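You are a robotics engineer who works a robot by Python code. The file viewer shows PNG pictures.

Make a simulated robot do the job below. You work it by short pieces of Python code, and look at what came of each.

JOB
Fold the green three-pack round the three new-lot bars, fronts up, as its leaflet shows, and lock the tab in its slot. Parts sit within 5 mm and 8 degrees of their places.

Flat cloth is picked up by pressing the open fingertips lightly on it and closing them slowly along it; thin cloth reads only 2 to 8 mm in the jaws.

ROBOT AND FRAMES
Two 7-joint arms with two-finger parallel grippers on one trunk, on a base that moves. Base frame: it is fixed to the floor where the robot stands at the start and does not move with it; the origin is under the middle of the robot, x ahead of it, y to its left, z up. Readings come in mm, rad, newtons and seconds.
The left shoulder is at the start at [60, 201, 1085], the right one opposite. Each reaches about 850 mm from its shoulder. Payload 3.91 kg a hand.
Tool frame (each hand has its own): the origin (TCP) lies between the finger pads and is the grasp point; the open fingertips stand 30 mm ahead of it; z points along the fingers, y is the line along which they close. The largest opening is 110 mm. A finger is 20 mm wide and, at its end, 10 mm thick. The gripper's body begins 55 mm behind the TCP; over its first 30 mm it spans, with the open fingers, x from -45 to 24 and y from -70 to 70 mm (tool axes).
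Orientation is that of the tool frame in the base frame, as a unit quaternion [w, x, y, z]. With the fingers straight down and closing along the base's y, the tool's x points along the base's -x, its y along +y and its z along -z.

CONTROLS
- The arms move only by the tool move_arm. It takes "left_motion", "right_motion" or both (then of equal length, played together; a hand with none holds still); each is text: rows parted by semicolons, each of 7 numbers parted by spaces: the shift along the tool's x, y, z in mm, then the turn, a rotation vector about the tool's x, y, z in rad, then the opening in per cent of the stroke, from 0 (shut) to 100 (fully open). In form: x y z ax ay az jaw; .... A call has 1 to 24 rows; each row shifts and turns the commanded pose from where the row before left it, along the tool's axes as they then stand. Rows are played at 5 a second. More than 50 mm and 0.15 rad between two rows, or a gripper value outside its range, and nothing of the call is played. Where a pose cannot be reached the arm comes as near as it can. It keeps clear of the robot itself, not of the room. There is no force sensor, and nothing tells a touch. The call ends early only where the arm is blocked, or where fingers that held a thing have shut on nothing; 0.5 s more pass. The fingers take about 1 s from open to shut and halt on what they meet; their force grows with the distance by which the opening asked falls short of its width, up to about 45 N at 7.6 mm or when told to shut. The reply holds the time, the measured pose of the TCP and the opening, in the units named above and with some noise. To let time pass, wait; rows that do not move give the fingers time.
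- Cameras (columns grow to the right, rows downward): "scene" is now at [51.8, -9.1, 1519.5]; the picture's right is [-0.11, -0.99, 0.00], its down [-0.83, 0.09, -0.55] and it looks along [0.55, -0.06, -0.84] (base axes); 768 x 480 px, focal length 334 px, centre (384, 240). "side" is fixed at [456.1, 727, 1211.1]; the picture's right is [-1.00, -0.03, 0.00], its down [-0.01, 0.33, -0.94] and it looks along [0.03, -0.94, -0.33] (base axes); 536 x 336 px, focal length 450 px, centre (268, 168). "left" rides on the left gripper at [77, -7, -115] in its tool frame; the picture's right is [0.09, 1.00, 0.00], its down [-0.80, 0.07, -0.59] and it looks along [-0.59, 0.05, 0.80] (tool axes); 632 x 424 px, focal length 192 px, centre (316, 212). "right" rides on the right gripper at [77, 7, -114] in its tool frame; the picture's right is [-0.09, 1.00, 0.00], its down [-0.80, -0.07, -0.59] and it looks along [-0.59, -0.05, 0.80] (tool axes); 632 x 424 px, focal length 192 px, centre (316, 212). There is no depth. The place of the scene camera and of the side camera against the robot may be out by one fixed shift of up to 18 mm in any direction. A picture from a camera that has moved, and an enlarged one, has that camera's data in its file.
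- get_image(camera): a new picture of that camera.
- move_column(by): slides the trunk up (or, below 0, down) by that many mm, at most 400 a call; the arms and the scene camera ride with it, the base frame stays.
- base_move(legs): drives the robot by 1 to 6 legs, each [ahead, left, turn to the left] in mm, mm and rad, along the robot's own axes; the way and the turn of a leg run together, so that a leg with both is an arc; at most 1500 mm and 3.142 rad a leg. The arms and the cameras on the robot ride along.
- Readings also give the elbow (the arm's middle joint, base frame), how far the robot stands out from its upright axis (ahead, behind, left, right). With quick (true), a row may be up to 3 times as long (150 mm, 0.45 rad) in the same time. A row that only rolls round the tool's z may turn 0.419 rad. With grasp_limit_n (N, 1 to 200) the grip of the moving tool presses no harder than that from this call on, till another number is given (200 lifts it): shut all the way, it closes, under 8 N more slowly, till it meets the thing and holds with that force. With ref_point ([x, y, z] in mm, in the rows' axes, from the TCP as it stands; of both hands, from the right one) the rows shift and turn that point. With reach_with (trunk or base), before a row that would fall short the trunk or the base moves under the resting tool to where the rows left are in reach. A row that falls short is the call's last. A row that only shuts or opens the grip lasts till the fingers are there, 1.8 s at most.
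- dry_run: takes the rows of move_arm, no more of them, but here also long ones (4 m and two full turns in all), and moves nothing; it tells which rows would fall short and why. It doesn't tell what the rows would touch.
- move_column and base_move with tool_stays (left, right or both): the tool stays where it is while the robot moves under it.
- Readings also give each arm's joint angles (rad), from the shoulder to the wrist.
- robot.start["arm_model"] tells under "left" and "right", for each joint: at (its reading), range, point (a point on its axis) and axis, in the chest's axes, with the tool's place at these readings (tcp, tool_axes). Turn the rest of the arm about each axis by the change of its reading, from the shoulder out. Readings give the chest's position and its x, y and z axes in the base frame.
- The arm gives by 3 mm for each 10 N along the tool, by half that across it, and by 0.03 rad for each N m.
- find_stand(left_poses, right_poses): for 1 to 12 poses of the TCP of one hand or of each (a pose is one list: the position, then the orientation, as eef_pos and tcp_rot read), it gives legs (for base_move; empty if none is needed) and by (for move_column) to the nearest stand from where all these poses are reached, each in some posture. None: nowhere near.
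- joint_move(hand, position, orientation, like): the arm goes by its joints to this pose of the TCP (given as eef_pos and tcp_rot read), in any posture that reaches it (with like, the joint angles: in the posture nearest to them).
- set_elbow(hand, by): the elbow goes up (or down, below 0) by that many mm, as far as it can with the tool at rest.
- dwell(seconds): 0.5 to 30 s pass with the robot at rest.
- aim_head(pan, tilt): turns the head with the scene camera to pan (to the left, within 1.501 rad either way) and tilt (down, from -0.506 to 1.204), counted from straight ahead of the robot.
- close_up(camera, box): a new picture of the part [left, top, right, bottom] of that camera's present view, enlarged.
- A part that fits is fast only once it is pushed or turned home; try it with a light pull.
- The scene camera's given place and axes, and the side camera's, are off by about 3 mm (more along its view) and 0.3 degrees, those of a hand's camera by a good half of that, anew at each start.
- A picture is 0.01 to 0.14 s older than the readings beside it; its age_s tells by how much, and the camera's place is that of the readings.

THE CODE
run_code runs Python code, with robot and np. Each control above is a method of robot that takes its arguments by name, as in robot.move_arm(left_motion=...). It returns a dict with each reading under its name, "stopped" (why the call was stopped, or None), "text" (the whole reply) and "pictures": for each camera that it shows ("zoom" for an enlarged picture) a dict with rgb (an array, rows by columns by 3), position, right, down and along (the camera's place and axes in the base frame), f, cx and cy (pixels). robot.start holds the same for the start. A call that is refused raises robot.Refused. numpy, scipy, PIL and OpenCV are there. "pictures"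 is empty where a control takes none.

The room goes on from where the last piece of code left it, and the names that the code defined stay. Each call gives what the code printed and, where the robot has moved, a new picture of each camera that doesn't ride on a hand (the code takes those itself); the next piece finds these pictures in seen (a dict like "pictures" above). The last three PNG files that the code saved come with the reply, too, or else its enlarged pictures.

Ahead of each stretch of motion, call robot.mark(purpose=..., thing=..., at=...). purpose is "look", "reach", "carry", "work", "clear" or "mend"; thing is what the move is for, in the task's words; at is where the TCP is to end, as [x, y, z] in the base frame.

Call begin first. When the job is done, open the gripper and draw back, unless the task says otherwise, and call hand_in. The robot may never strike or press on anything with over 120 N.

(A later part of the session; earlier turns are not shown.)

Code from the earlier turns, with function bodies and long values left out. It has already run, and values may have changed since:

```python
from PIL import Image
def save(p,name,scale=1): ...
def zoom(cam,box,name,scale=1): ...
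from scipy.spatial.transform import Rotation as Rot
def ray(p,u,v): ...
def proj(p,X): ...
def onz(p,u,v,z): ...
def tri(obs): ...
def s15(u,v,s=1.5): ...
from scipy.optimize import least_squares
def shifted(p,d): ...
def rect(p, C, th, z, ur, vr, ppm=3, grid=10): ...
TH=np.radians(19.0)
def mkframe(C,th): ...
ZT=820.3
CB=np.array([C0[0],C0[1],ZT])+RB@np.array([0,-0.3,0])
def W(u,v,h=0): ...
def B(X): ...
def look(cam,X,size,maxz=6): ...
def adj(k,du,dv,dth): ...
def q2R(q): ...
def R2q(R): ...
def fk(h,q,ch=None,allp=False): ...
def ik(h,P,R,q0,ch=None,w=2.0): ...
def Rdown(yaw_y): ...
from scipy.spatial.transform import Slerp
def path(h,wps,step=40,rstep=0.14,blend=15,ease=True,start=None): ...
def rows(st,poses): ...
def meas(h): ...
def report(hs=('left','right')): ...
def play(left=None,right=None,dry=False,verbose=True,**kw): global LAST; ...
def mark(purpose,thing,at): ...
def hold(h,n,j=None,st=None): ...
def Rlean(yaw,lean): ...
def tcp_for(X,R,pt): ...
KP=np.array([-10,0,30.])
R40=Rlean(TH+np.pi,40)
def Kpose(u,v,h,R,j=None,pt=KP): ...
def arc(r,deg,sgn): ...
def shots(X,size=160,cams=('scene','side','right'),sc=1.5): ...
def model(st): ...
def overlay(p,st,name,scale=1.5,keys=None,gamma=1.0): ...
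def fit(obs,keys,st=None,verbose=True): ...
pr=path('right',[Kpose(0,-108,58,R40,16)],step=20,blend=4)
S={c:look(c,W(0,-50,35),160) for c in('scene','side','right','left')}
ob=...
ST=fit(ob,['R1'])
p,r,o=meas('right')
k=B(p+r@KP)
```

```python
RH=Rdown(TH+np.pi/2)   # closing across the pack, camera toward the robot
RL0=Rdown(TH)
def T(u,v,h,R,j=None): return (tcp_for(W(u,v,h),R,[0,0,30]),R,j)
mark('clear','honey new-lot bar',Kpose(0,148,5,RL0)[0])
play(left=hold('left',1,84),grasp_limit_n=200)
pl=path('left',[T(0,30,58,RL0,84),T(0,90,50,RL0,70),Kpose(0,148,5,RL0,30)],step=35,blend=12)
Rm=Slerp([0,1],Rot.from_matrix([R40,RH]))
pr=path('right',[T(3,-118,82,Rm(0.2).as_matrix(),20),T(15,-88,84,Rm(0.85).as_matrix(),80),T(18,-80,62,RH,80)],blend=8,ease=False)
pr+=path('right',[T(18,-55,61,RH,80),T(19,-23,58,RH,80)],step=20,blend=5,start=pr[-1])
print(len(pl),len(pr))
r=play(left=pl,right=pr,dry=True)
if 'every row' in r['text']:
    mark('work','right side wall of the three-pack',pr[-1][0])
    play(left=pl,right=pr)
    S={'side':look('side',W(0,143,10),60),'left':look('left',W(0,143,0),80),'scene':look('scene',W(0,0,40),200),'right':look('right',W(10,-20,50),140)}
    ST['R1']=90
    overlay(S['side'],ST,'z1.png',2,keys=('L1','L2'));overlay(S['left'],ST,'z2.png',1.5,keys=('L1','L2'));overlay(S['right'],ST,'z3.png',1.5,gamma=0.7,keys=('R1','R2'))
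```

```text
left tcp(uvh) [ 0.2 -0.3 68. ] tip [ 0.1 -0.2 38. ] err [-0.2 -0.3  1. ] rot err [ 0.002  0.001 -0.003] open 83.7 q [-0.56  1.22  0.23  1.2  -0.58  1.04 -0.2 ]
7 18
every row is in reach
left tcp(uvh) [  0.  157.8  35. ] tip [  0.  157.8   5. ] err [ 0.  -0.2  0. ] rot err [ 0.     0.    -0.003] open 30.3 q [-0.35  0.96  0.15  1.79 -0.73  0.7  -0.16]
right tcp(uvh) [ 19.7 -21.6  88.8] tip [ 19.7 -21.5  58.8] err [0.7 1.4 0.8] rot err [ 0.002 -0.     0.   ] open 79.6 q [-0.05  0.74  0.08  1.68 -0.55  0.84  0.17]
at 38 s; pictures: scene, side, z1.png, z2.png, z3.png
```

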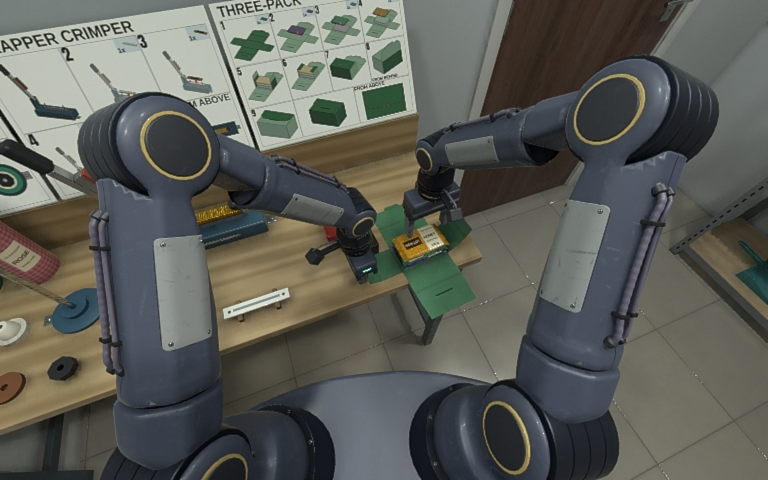

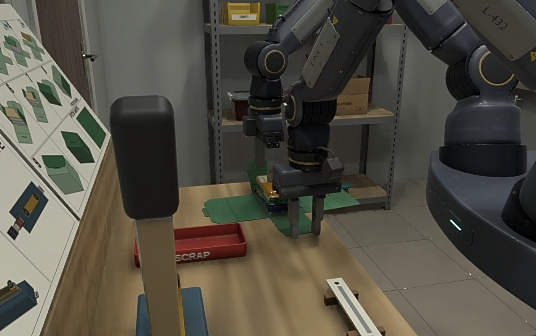

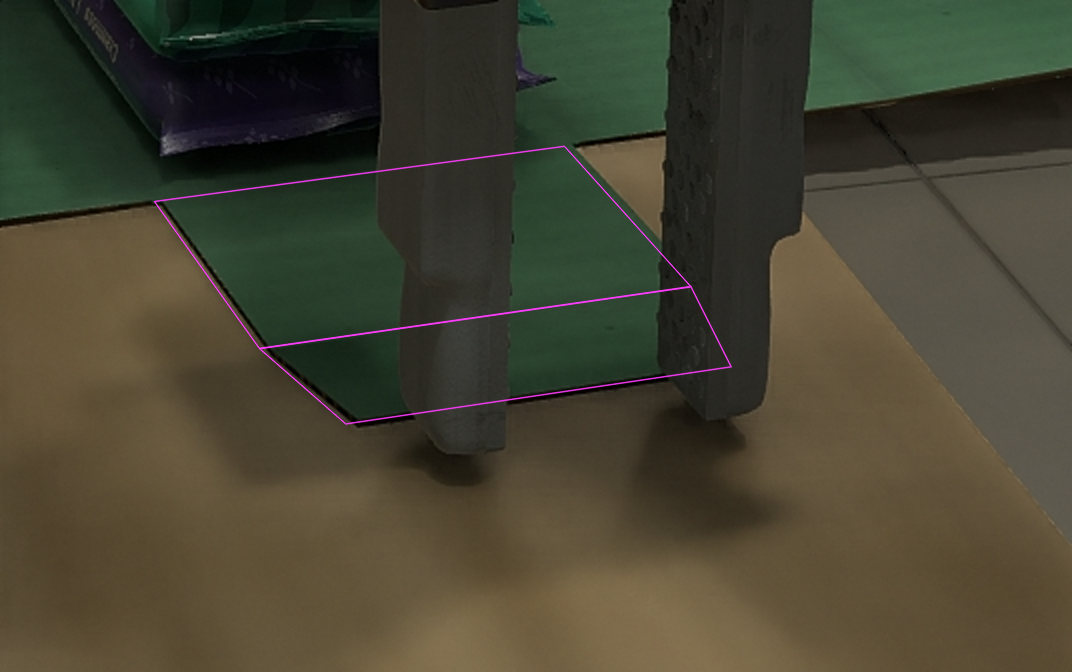

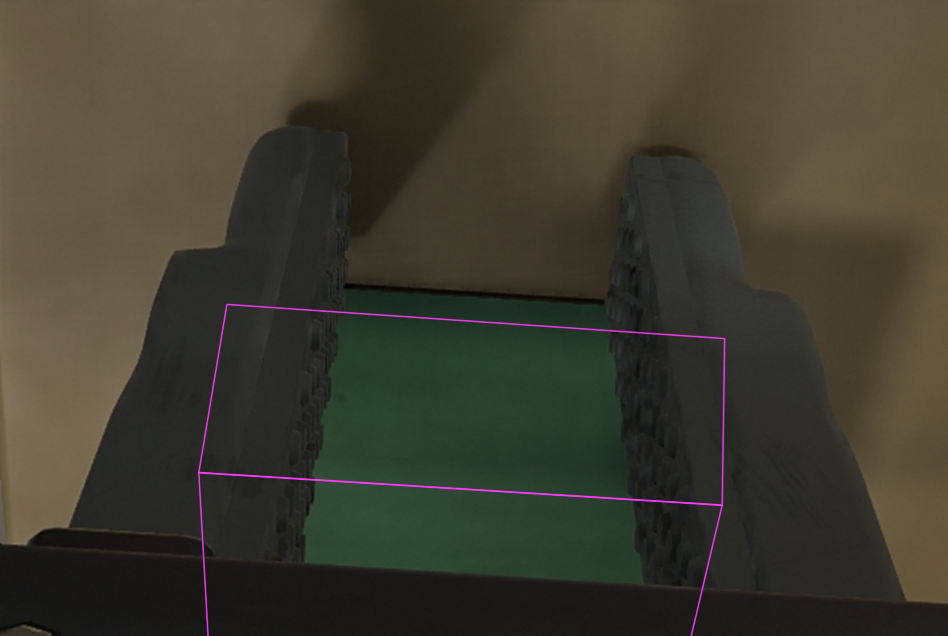

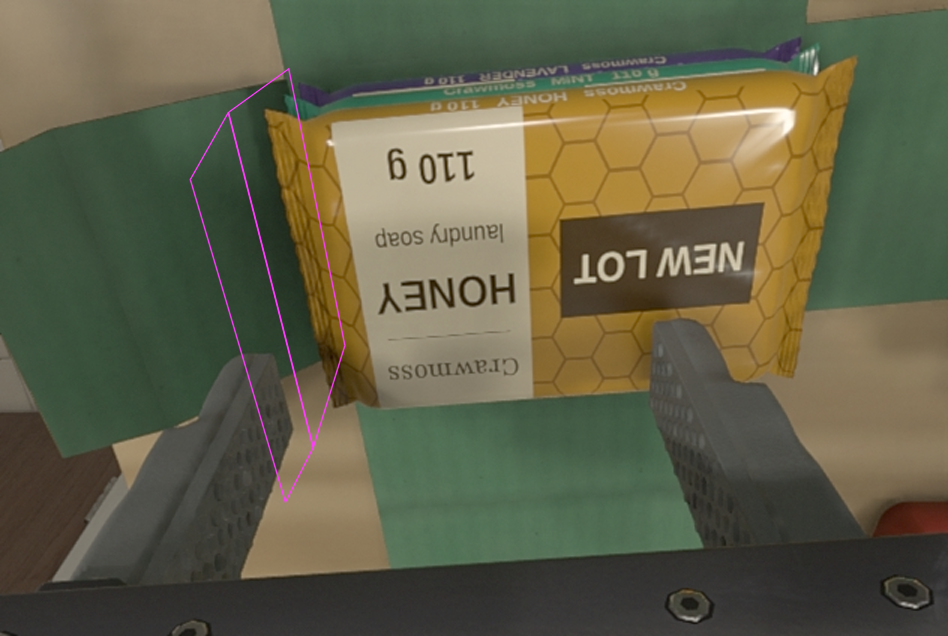

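```python
def tri2(a,b): 
    X,res=tri([(a[0],a[2][0]/a[1],a[2][1]/a[1]),(b[0],b[2][0]/b[1],b[2][1]/b[1])]); return B(X).round(2),res
def line_hit(p,sc,uv,q,sq,a,b):
    o,d=ray(p,uv[0]/sc,uv[1]/sc); o2,d1=ray(q,a[0]/sq,a[1]/sq); _,d2=ray(q,b[0]/sq,b[1]/sq); n=np.cross(d1,d2)
    return B(o+d*((o2-o)@n)/(d@n)).round(2)
print(tri2((S['left'],1.5,(346,133)),(S['side'],2,(706,419))),tri2((S['left'],1.5,(634,156)),(S['side'],2,(505,449))))
for uv in((350,288),(600,303)): print('top',line_hit(S['left'],1.5,uv,S['side'],2,(358,421),(665,375)))
for uv in((350,284),(600,299)): print('bot',line_hit(S['left'],1.5,uv,S['side'],2,(358,428),(665,381.5)))
# finger corners on the tip plane, in each hand's own camera
p,r,o=meas('left')
for uv in((346,133),(634,156)): print('L',r.T@(onz(S['left'],uv[0]/1.5,uv[1]/1.5,p[2]-30)-p))
p,r,o=meas('right')
for uv in((272,355),(655,323),(293,428),(650,392)): print('R',r.T@(onz(S['right'],uv[0]/1.5,uv[1]/1.5,p[2]-30)-p))
ST['R1']=52
overlay(S['scene'],ST,'z1.png',1.3,keys=('R1','R2'))
overlay(look('side',W(10,0,50),110),ST,'z2.png',2,keys=('R1','R2'))
overlay(look('scene',W(0,143,0),100),ST,'z3.png',1.3,keys=('L1','L2'))
```

```text
(array([-16.14, 170.52,   7.75]), array([0.5, 0.5])) (array([ 15.72, 170.22,   7.54]), array([0.5, 0.5]))
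top [-15.99 149.01   4.21]
top [ 14.45 149.46   4.41]
bot [-16.09 148.85   3.  ]
bot [ 14.56 149.27   3.15]
L [ 11.683 -16.867  30.   ]
L [11.629 15.639 30.   ]
R [  9.527 -42.307  29.913]
R [ 9.996 38.816 30.073]
R [ -8.884 -41.989  29.92 ]
R [-6.346 38.716 30.079]
at 38 s; pictures: z1.png, z2.png, z3.png
```

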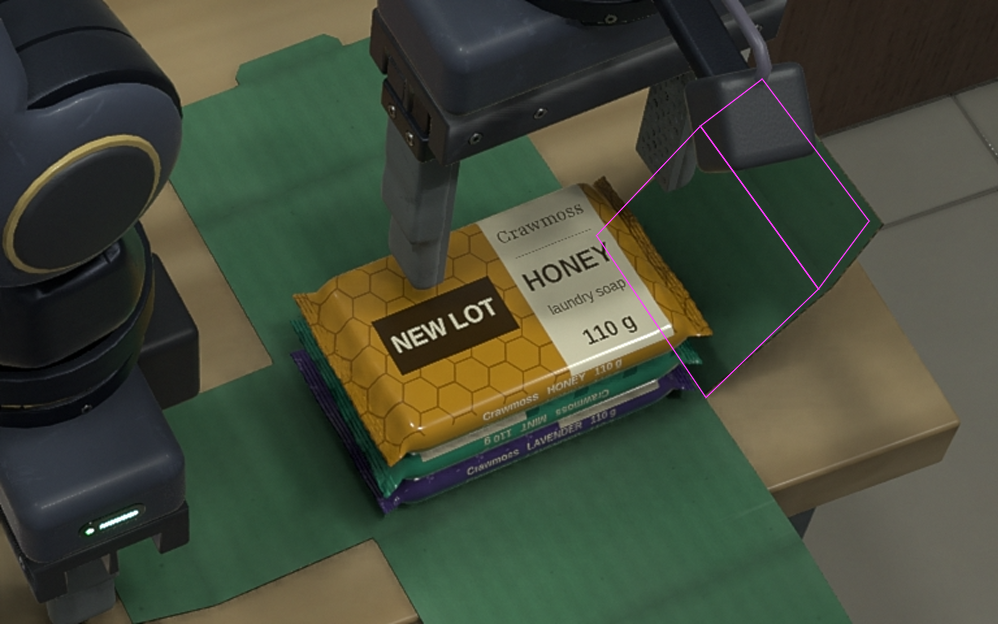

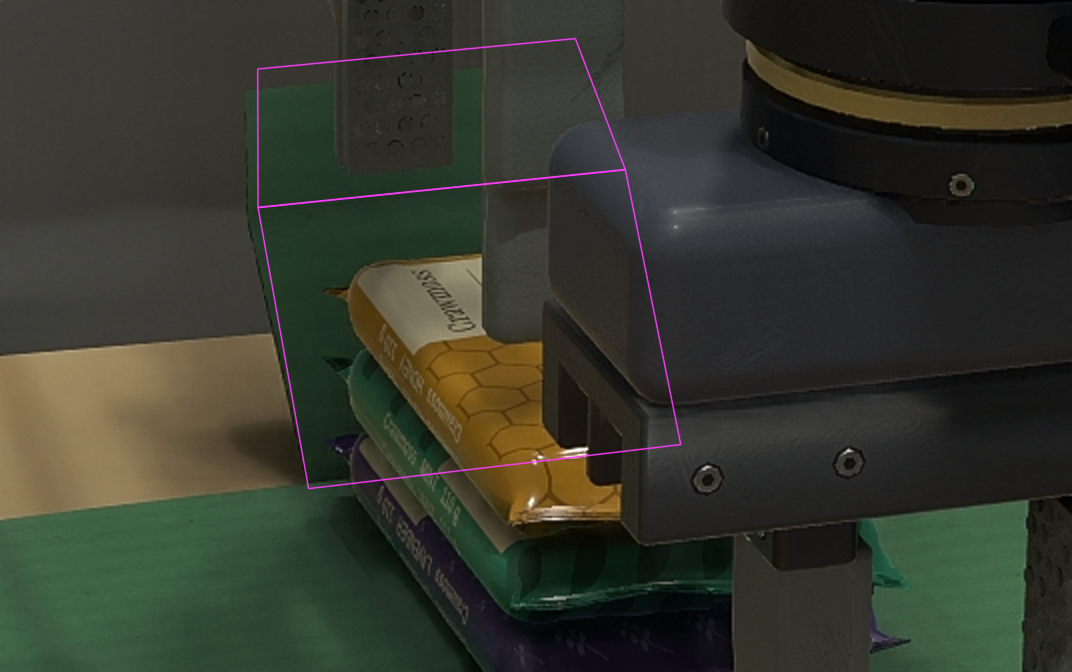

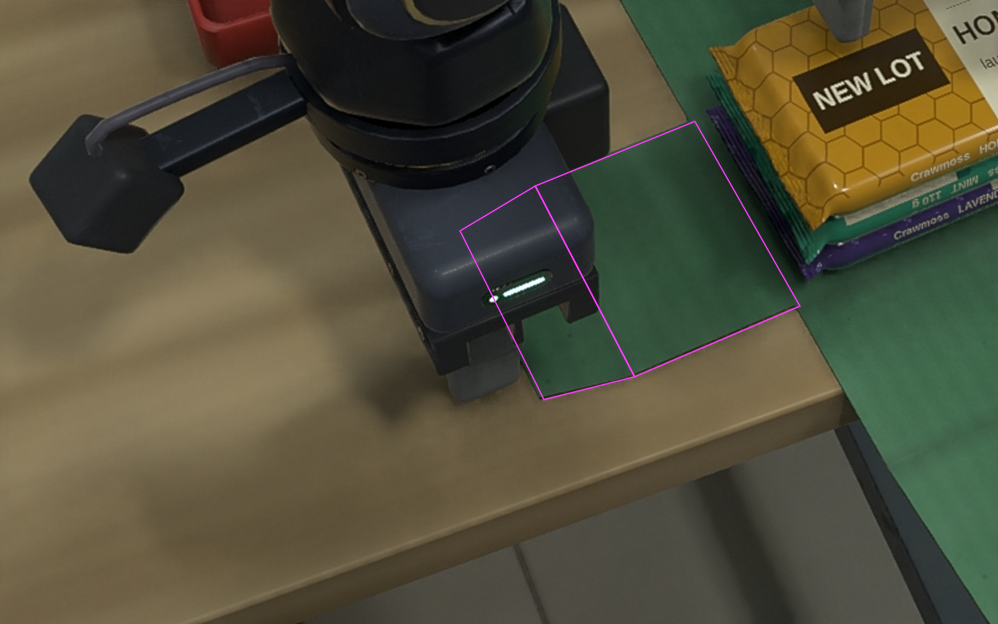

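```python
ST['R1']=47
mark('work','left side wall of the three-pack',Kpose(0,60,45,Rlean(TH,40))[0])
pr=path('right',[T(17,-21,50,RH,80)],step=5)
pl=path('left',[Kpose(0,147.5,-0.9,RL0,30)],step=4)
play(left=pl,right=pr)
pl=path('left',[Kpose(0,143,-0.5,RL0,30)],step=2,ease=False)
play(left=pl)
S={'side':look('side',W(0,143,10),60),'left':look('left',W(0,143,0),80),'scene':look('scene',W(0,70,20),150),'right':look('right',W(10,20,30),140)}
overlay(S['side'],None,'z1.png',2,gamma=0.7);overlay(S['left'],None,'z2.png',1.5,gamma=0.7);overlay(S['scene'],ST,'z3.png',1.3,keys=('L1','L2'))
```

```text
left tcp(uvh) [ -0.  157.1  29.6] tip [ -0.  157.1  -0.4] err [-0.  -0.4  0.5] rot err [ 0.     0.    -0.003] open 30.2 q [-0.35  0.97  0.15  1.78 -0.73  0.69 -0.16]
right tcp(uvh) [ 18.  -19.6  79.7] tip [ 18.  -19.6  49.7] err [ 1.   1.4 -0.3] rot err [ 0.002 -0.     0.   ] open 79.6 q [-0.05  0.75  0.07  1.69 -0.56  0.82  0.18]
left tcp(uvh) [ -1.1 154.7  29.3] tip [ -1.1 154.7  -0.7] err [-1.1  1.7 -0.2] rot err [ 0.     0.    -0.003] open 30.3 q [-0.36  0.98  0.15  1.77 -0.73  0.69 -0.15]
at 40 s; pictures: scene, side, z1.png, z2.png, z3.png
```

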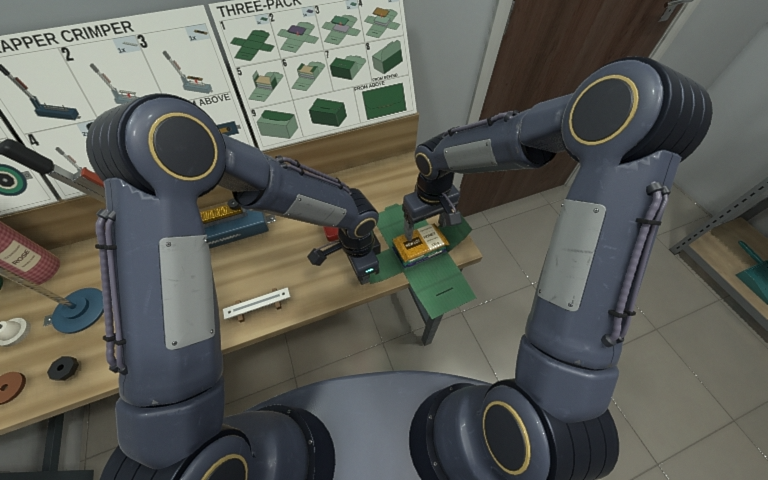

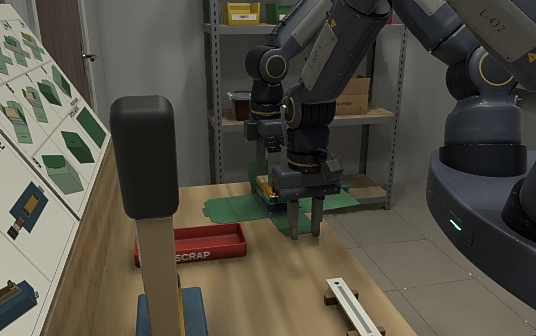

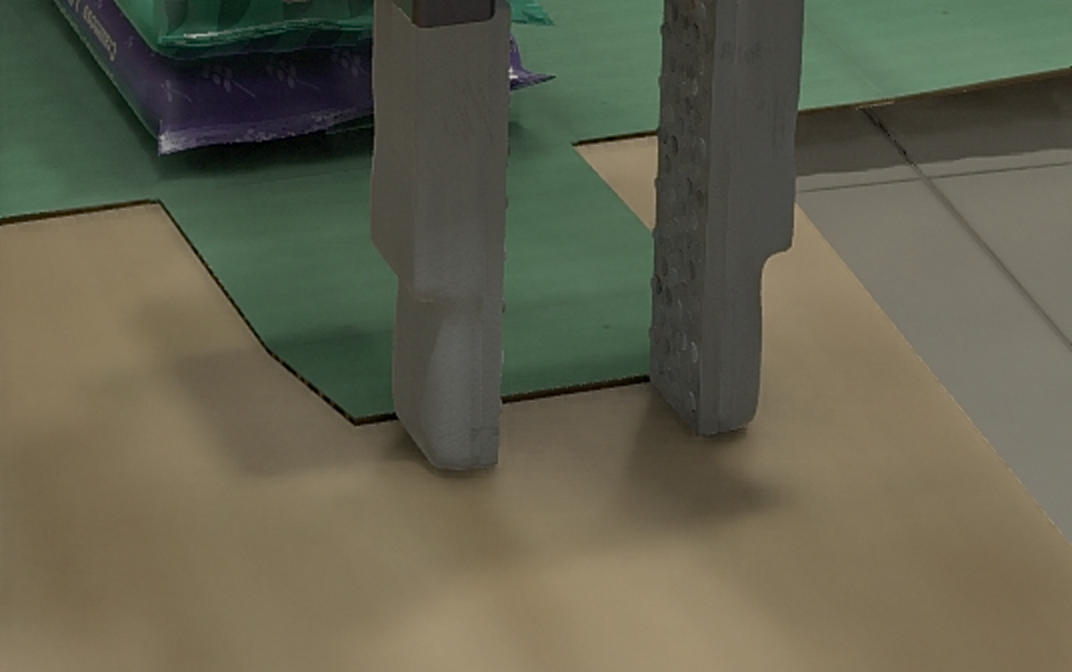

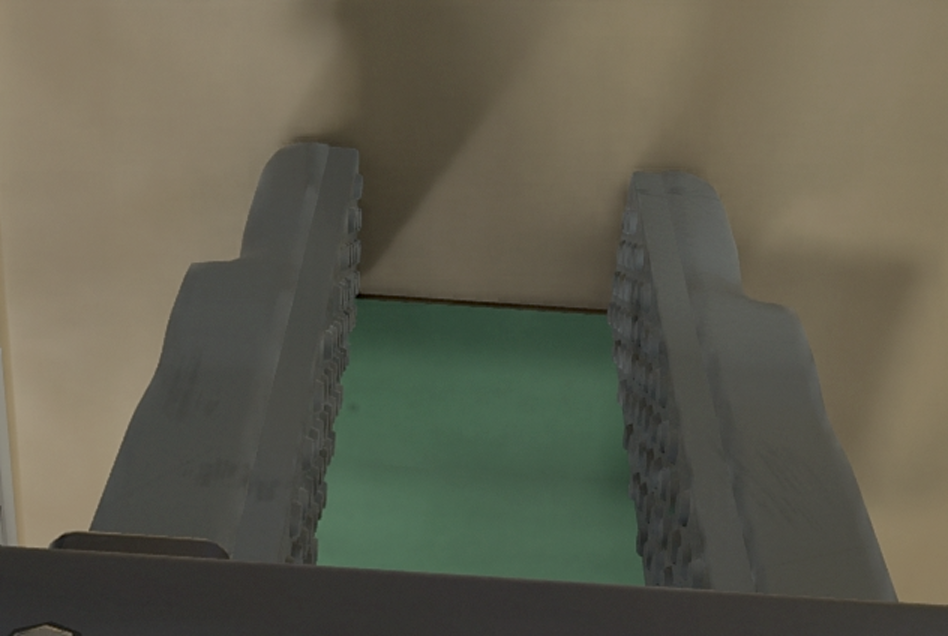

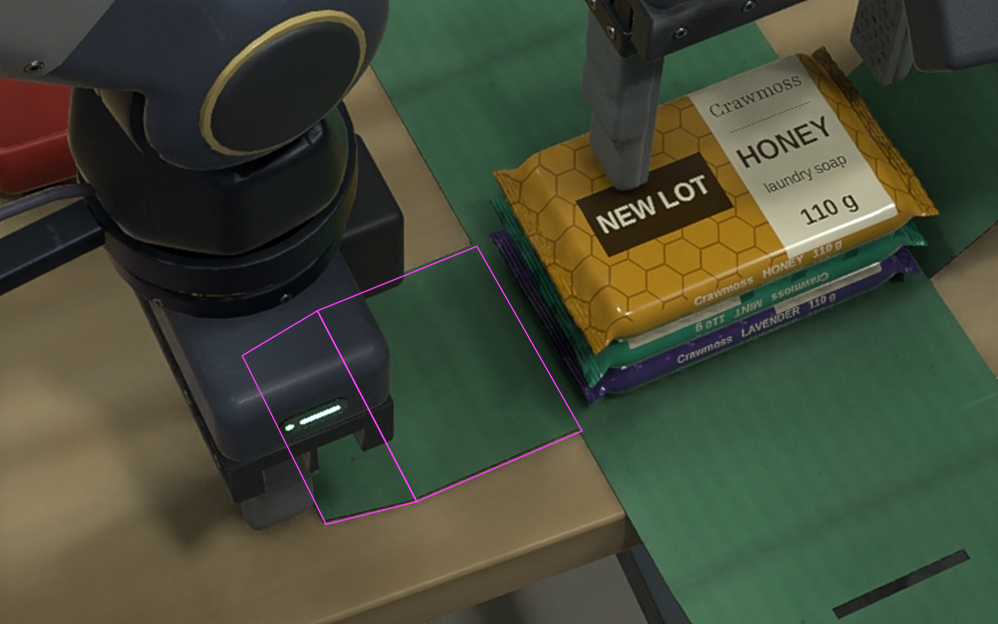

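```python
A1=look('right',W(8,22,50),50);A2=look('scene',W(8,22,50),50);A3=look('side',W(8,22,50),50)
overlay(A1,None,'z1.png',1.5);overlay(A2,None,'z2.png',1.5);overlay(A3,None,'z3.png',2,gamma=0.7)
print(tri2((S['left'],1.5,(358,150)),(S['side'],2,(698,435))),tri2((S['left'],1.5,(636,172)),(S['side'],2,(497,464))))
for uv in((362,298),(605,313)): print('top',line_hit(S['left'],1.5,uv,S['side'],2,(355,418),(648,376)))
```

```text
(array([-15.71, 166.52,   3.35]), array([0.4, 0.4])) (array([ 16.17, 166.5 ,   3.57]), array([0.2, 0.2]))
top [-14.47 146.91   3.3 ]
top [ 15.27 147.56   3.81]
at 40 s; pictures: z1.png, z2.png, z3.png
```

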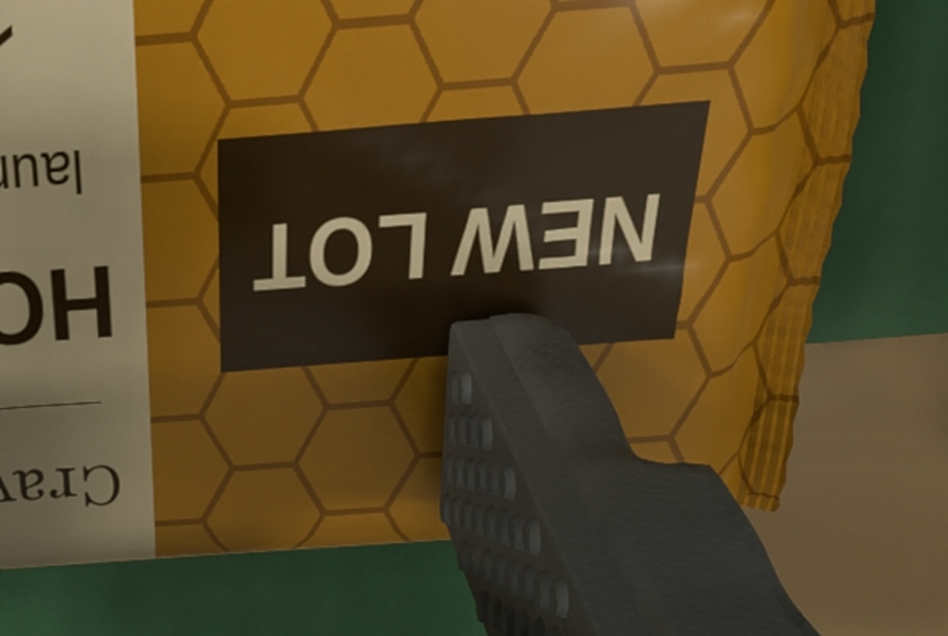

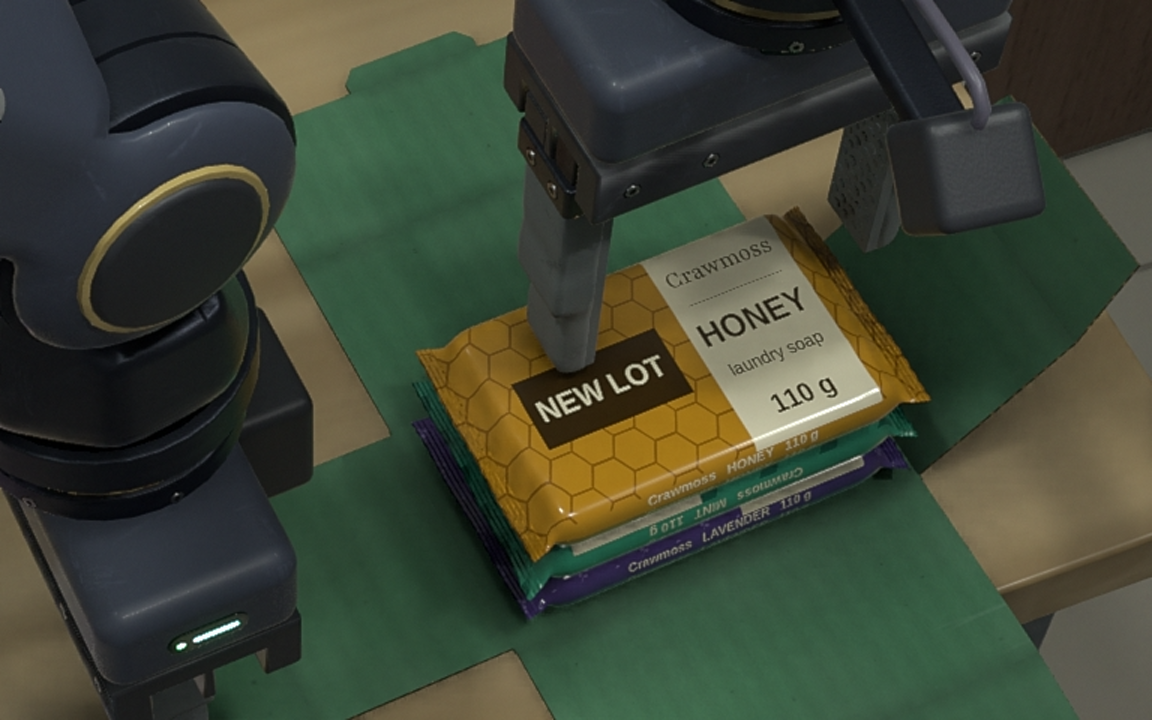

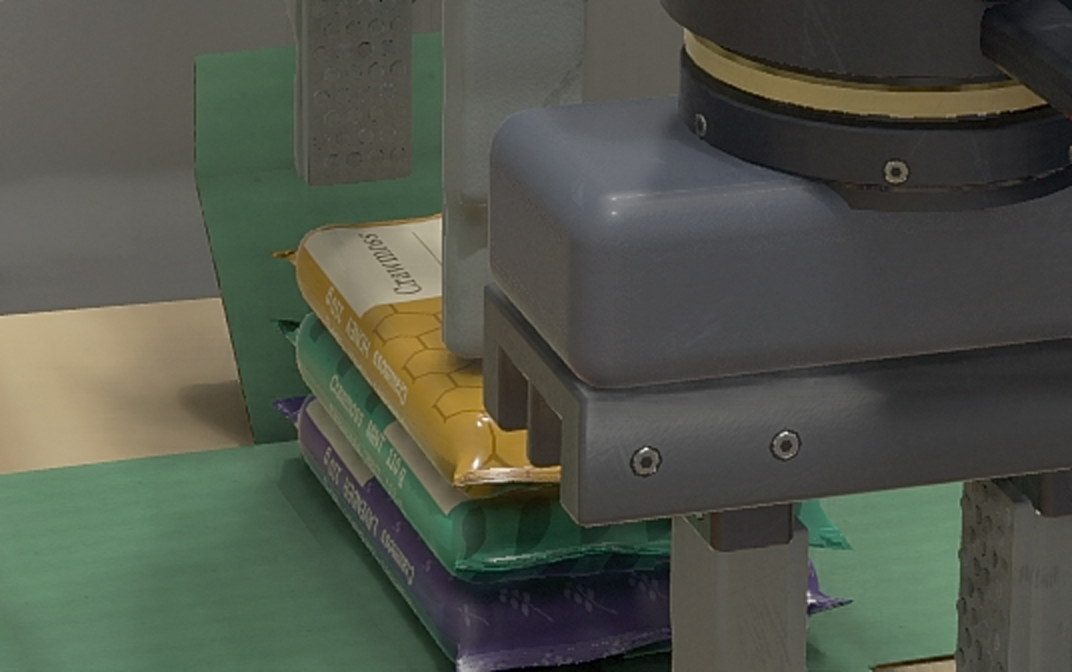

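```python
pr=path('right',[T(17,-21,48.5,RH,80)],step=5,ease=False)
def arcL(r,d,lean,u=0,j=30):
    a=np.radians(d); return Kpose(u,61+r*np.cos(a),r*np.sin(a),Rlean(TH,lean),j)
pl=hold('left',1)+[list(arcL(*x)) for x in ((81.2,1.5,0),(80.5,4,1),(80,8,5),(79.3,13,11),(78.5,19,18),(77.3,25,24),(76,31,30),(74,37,35))]
play(left=pl,right=pr)
S={'side':look('side',W(0,110,30),100),'left':look('left',W(0,110,30),120),'scene':look('scene',W(0,70,20),150),'right':look('right',W(0,90,30),140)}
ST['L1']=37
overlay(S['right'],ST,'z1.png',1.5,gamma=0.7,keys=('L1','L2'));overlay(S['left'],None,'z2.png',1.5,gamma=0.7);overlay(S['side'],ST,'z3.png',2,keys=('L1','L2'),gamma=0.7)
```

```text
left tcp(uvh) [ -0.7 145.8  64.4] tip [ -0.8 128.5  39.9] err [-0.7  0.3  1. ] rot err [-0.004 -0.    -0.004] open 30.3 q [ 0.02  0.83  0.33  2.05 -0.77  0.06 -0.33]
right tcp(uvh) [ 15.8 -20.1  79.2] tip [ 15.8 -20.1  49.2] err [-1.2  0.9  0.7] rot err [0.    0.002 0.   ] open 79.6 q [-0.05  0.75  0.07  1.69 -0.56  0.81  0.18]
at 42 s; pictures: scene, side, z1.png, z2.png, z3.png
```

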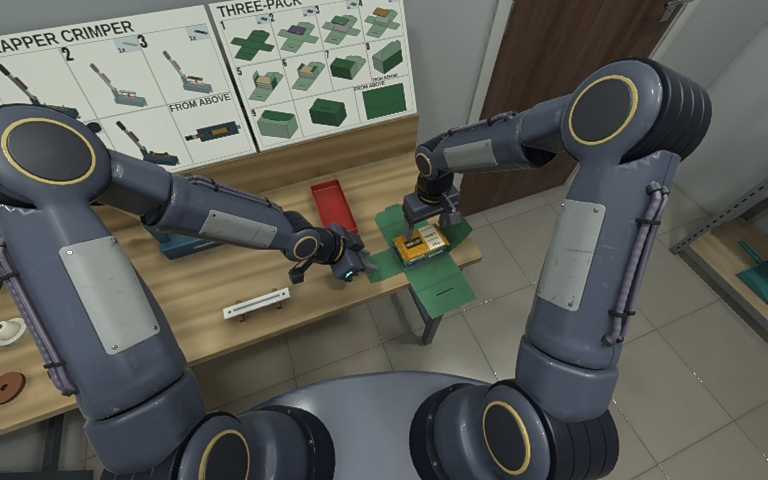

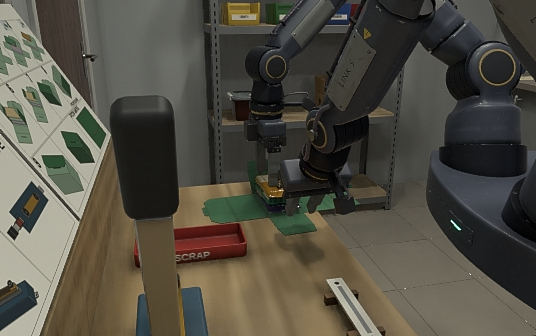

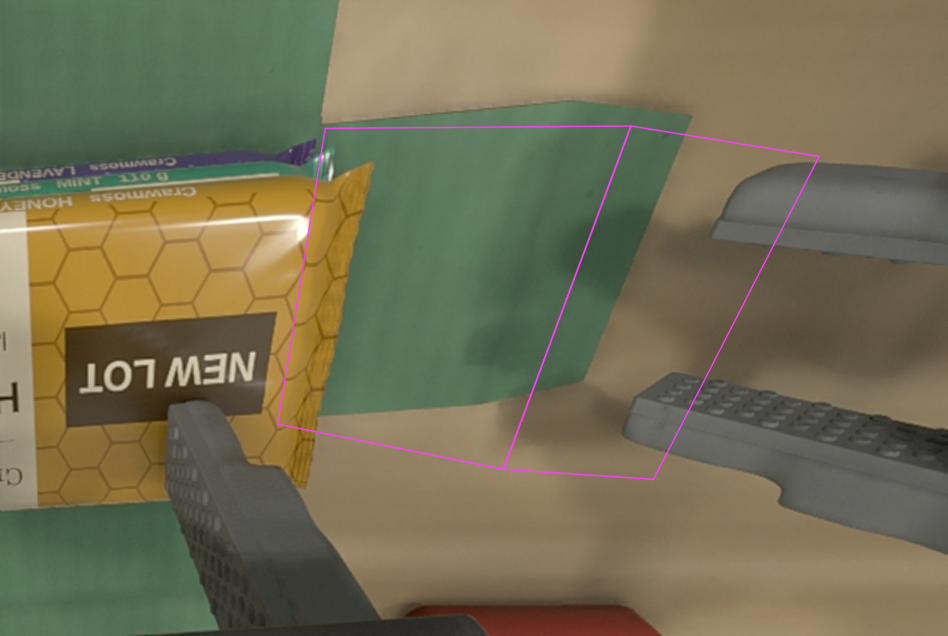

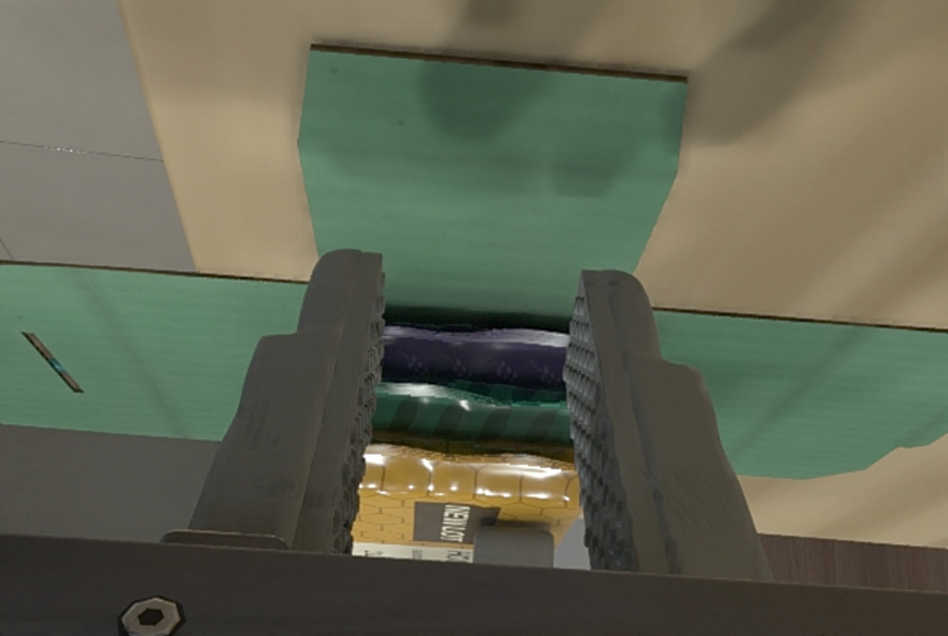

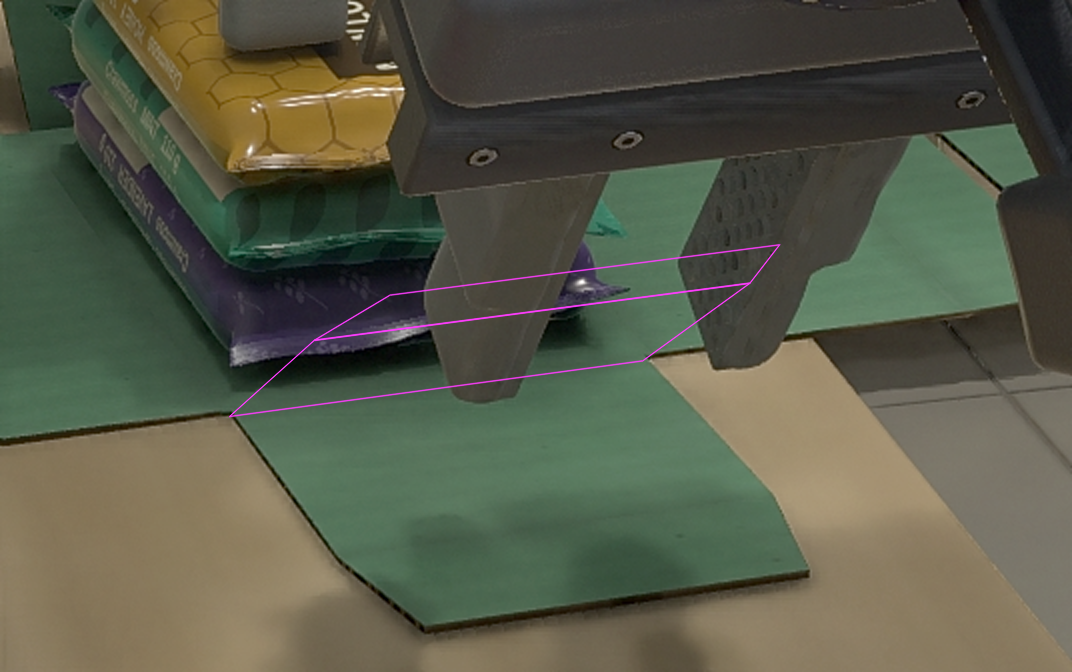

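```python
A={'side':look('side',W(0,125,0),60),'left':look('left',W(0,125,0),90),'scene':look('scene',W(0,110,0),100)}
ST['L1']=0
overlay(A['side'],None,'z1.png',2,gamma=0.7);overlay(A['left'],None,'z2.png',1.5,gamma=0.7)
ps=look('scene',W(0,0,0),330)
Image.fromarray(rect(ps,CB,TH,ZT+1.4,(-180,180),(-160,160),3)).save('z3.png')
```

```text
at 42 s; pictures: z1.png, z2.png, z3.png
```

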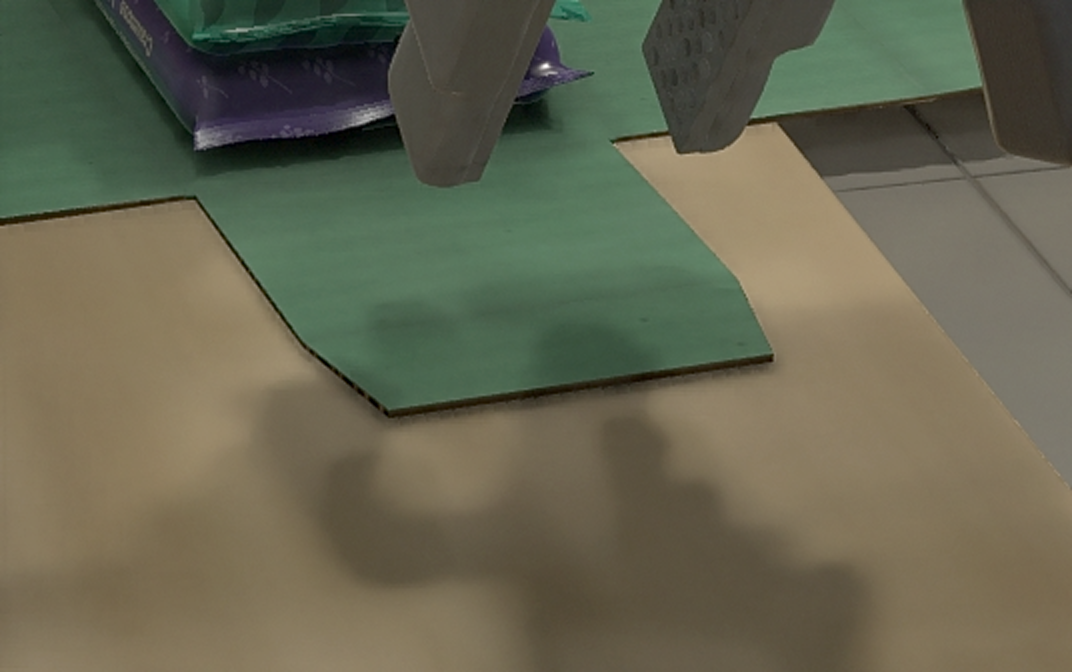

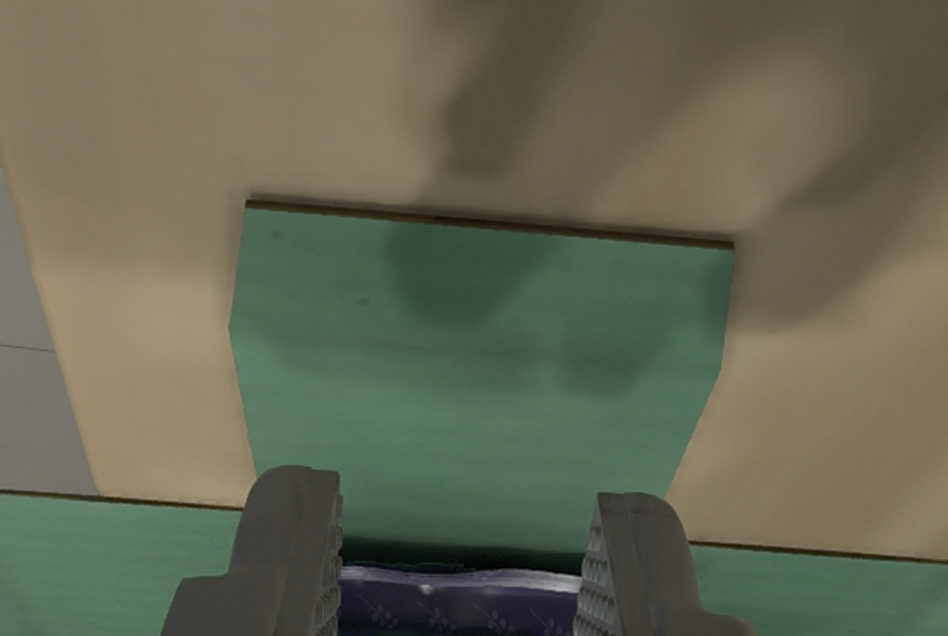

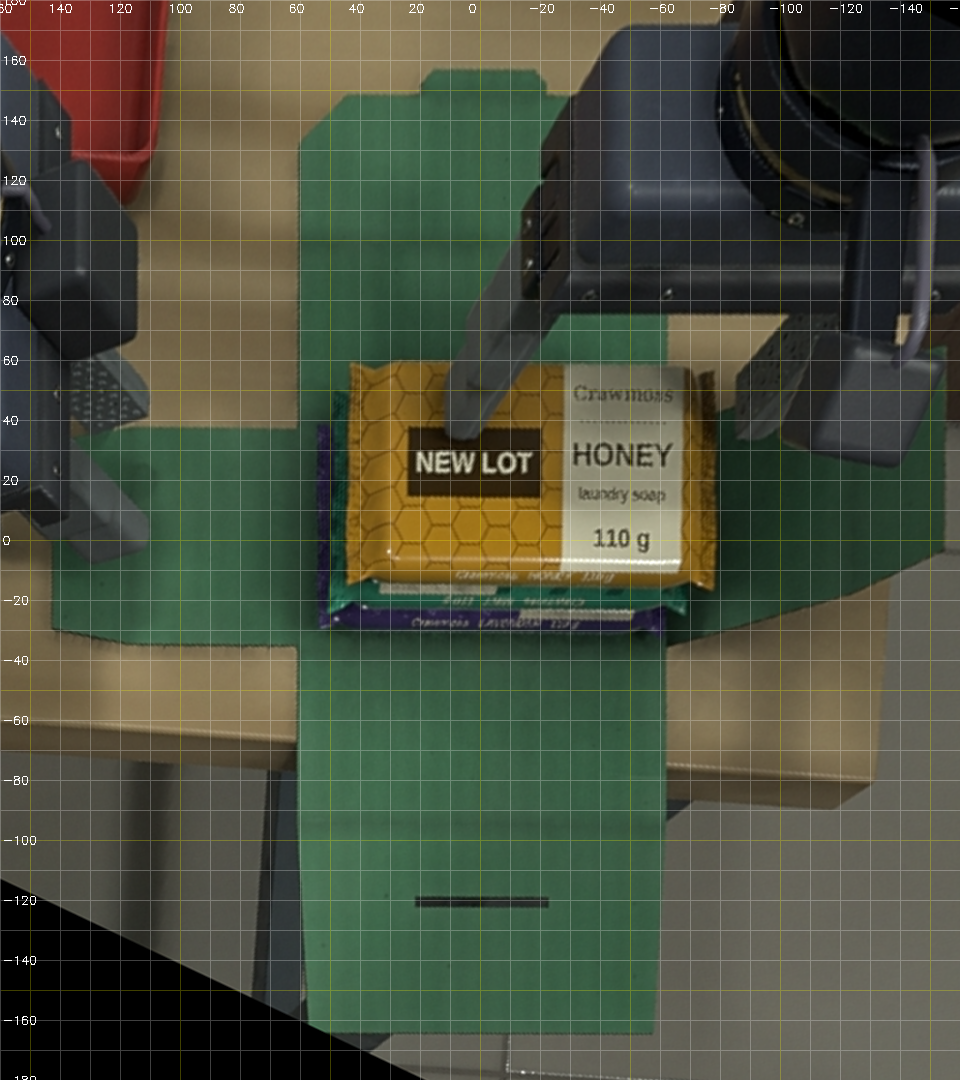

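```python
ST.update(dv=-0.4,du=0.3,dth=-0.25)
mark('mend','left side wall of the three-pack',T(0.8,101,-0.7,RL0)[0])
pl=path('left',[T(0.8,103,14,RL0,84)],step=20,ease=False)
for x in pl: x[2]=84
pl+=path('left',[T(0.8,101.5,-0.7,RL0,80)],step=6,start=pl[-1])
play(left=pl)
play(left=hold('left',1,0),grasp_limit_n=7)
A={'side':look('side',W(0,105,0),60),'left':look('left',W(0,105,0),90)}
overlay(A['side'],None,'z1.png',2,gamma=0.7);overlay(A['left'],None,'z2.png',1.5,gamma=0.7)
```

```text
left tcp(uvh) [  0.1 102.8  29. ] tip [  0.1 102.8  -1. ] err [-0.7  1.3 -0.3] rot err [ 0.     0.    -0.003] open 81.1 q [-0.43  1.07  0.17  1.6  -0.67  0.77 -0.17]
left tcp(uvh) [  0.1 102.9  29. ] tip [  0.1 102.9  -1. ] err [-0.7  1.4 -0.3] rot err [ 0.     0.003 -0.003] open 71.1 q [-0.43  1.07  0.17  1.6  -0.67  0.78 -0.17]
at 45 s; pictures: scene, side, z1.png, z2.png
```

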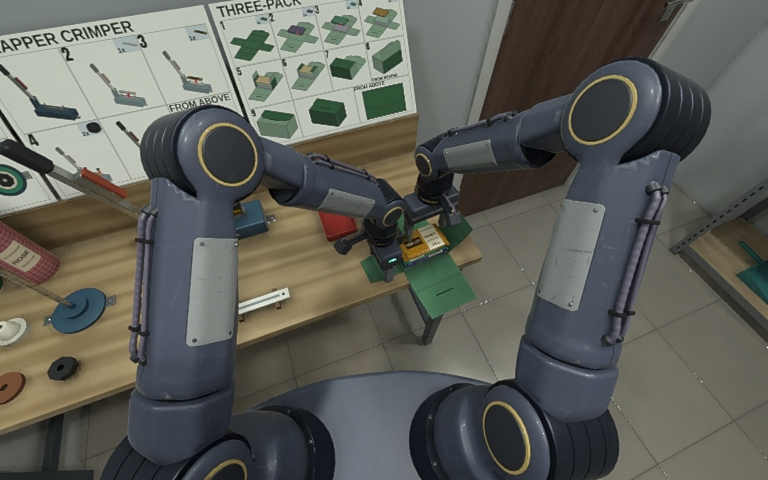

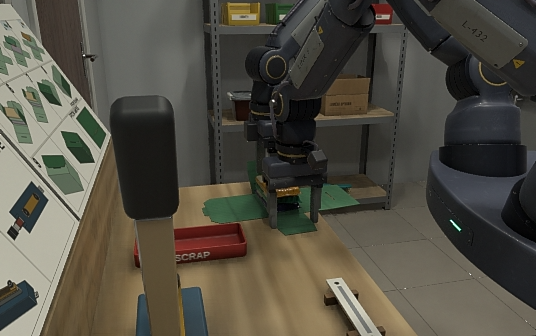

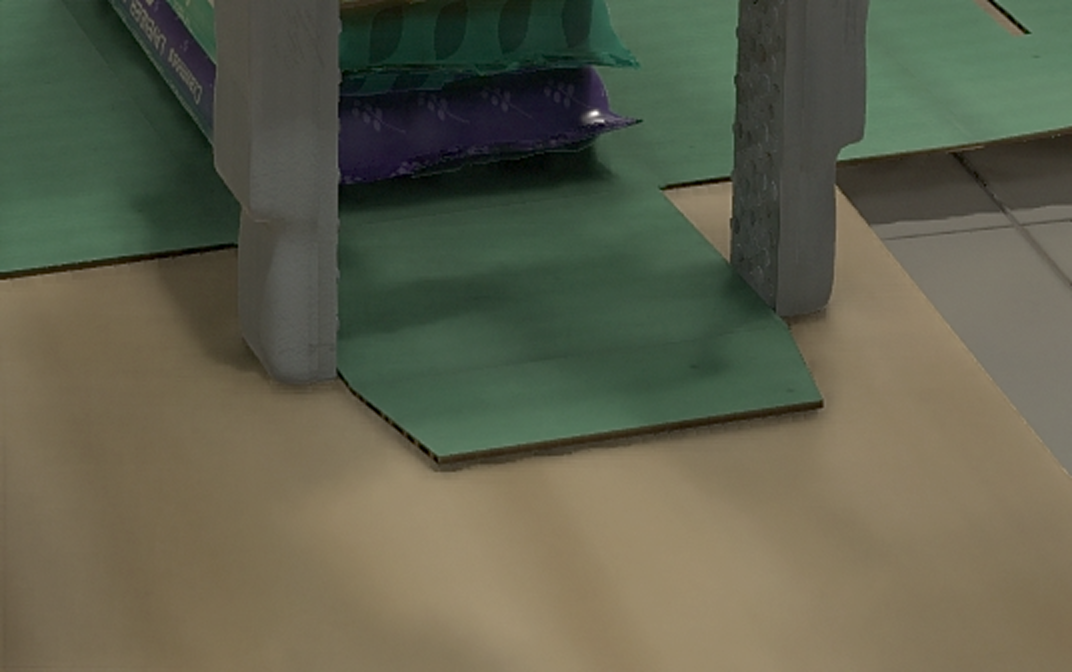

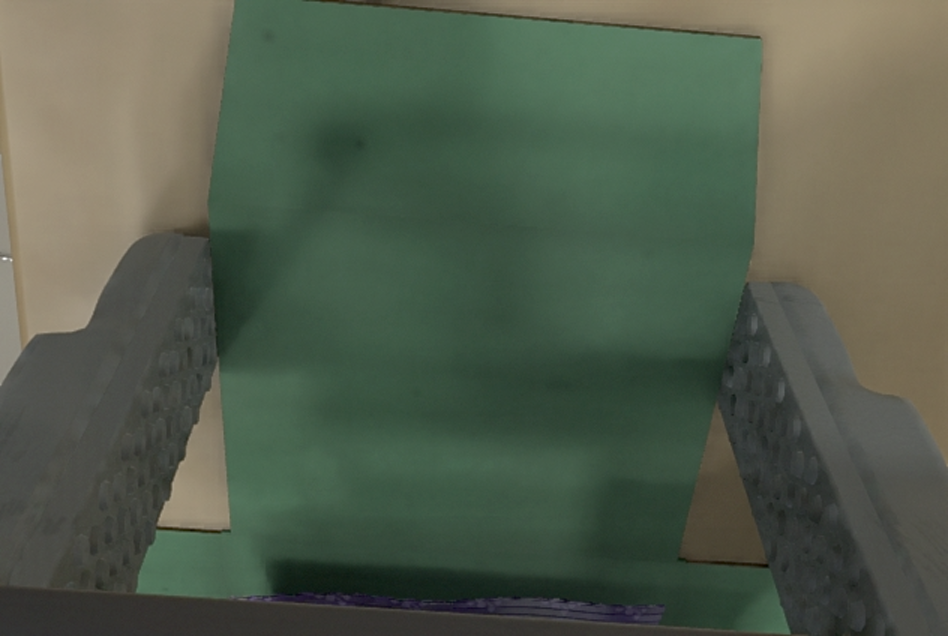

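```python
def pv(d,lean=0,r=51.5):
    a=np.radians(d); R=Rlean(TH,lean)
    return [tcp_for(W(0.8,111-r*(1-np.cos(a)),-0.4+r*np.sin(a)),R,[9.5,0,30]),R,0]
mark('work','left side wall of the three-pack',pv(90)[0])
play(left=[pv(d) for d in (2,6,11,17,22,25)])
A={'side':look('side',W(0,105,20),60),'left':look('left',W(0,105,20),110),'right':look('right',W(0,100,20),100)}
ST['L1']=25
overlay(A['side'],None,'z1.png',2,gamma=0.7);overlay(A['left'],None,'z2.png',1.5,gamma=0.7);overlay(A['right'],ST,'z3.png',1.5,gamma=0.7,keys=('L1','L2'))
```

```text
left tcp(uvh) [ 1.1 97.1 51.9] tip [ 1.1 97.  21.9] err [0.3 0.5 0.5] rot err [-0.004  0.002 -0.001] open 71.1 q [-0.44  1.03  0.19  1.59 -0.64  0.82 -0.18]
at 47 s; pictures: scene, side, z1.png, z2.png, z3.png
```

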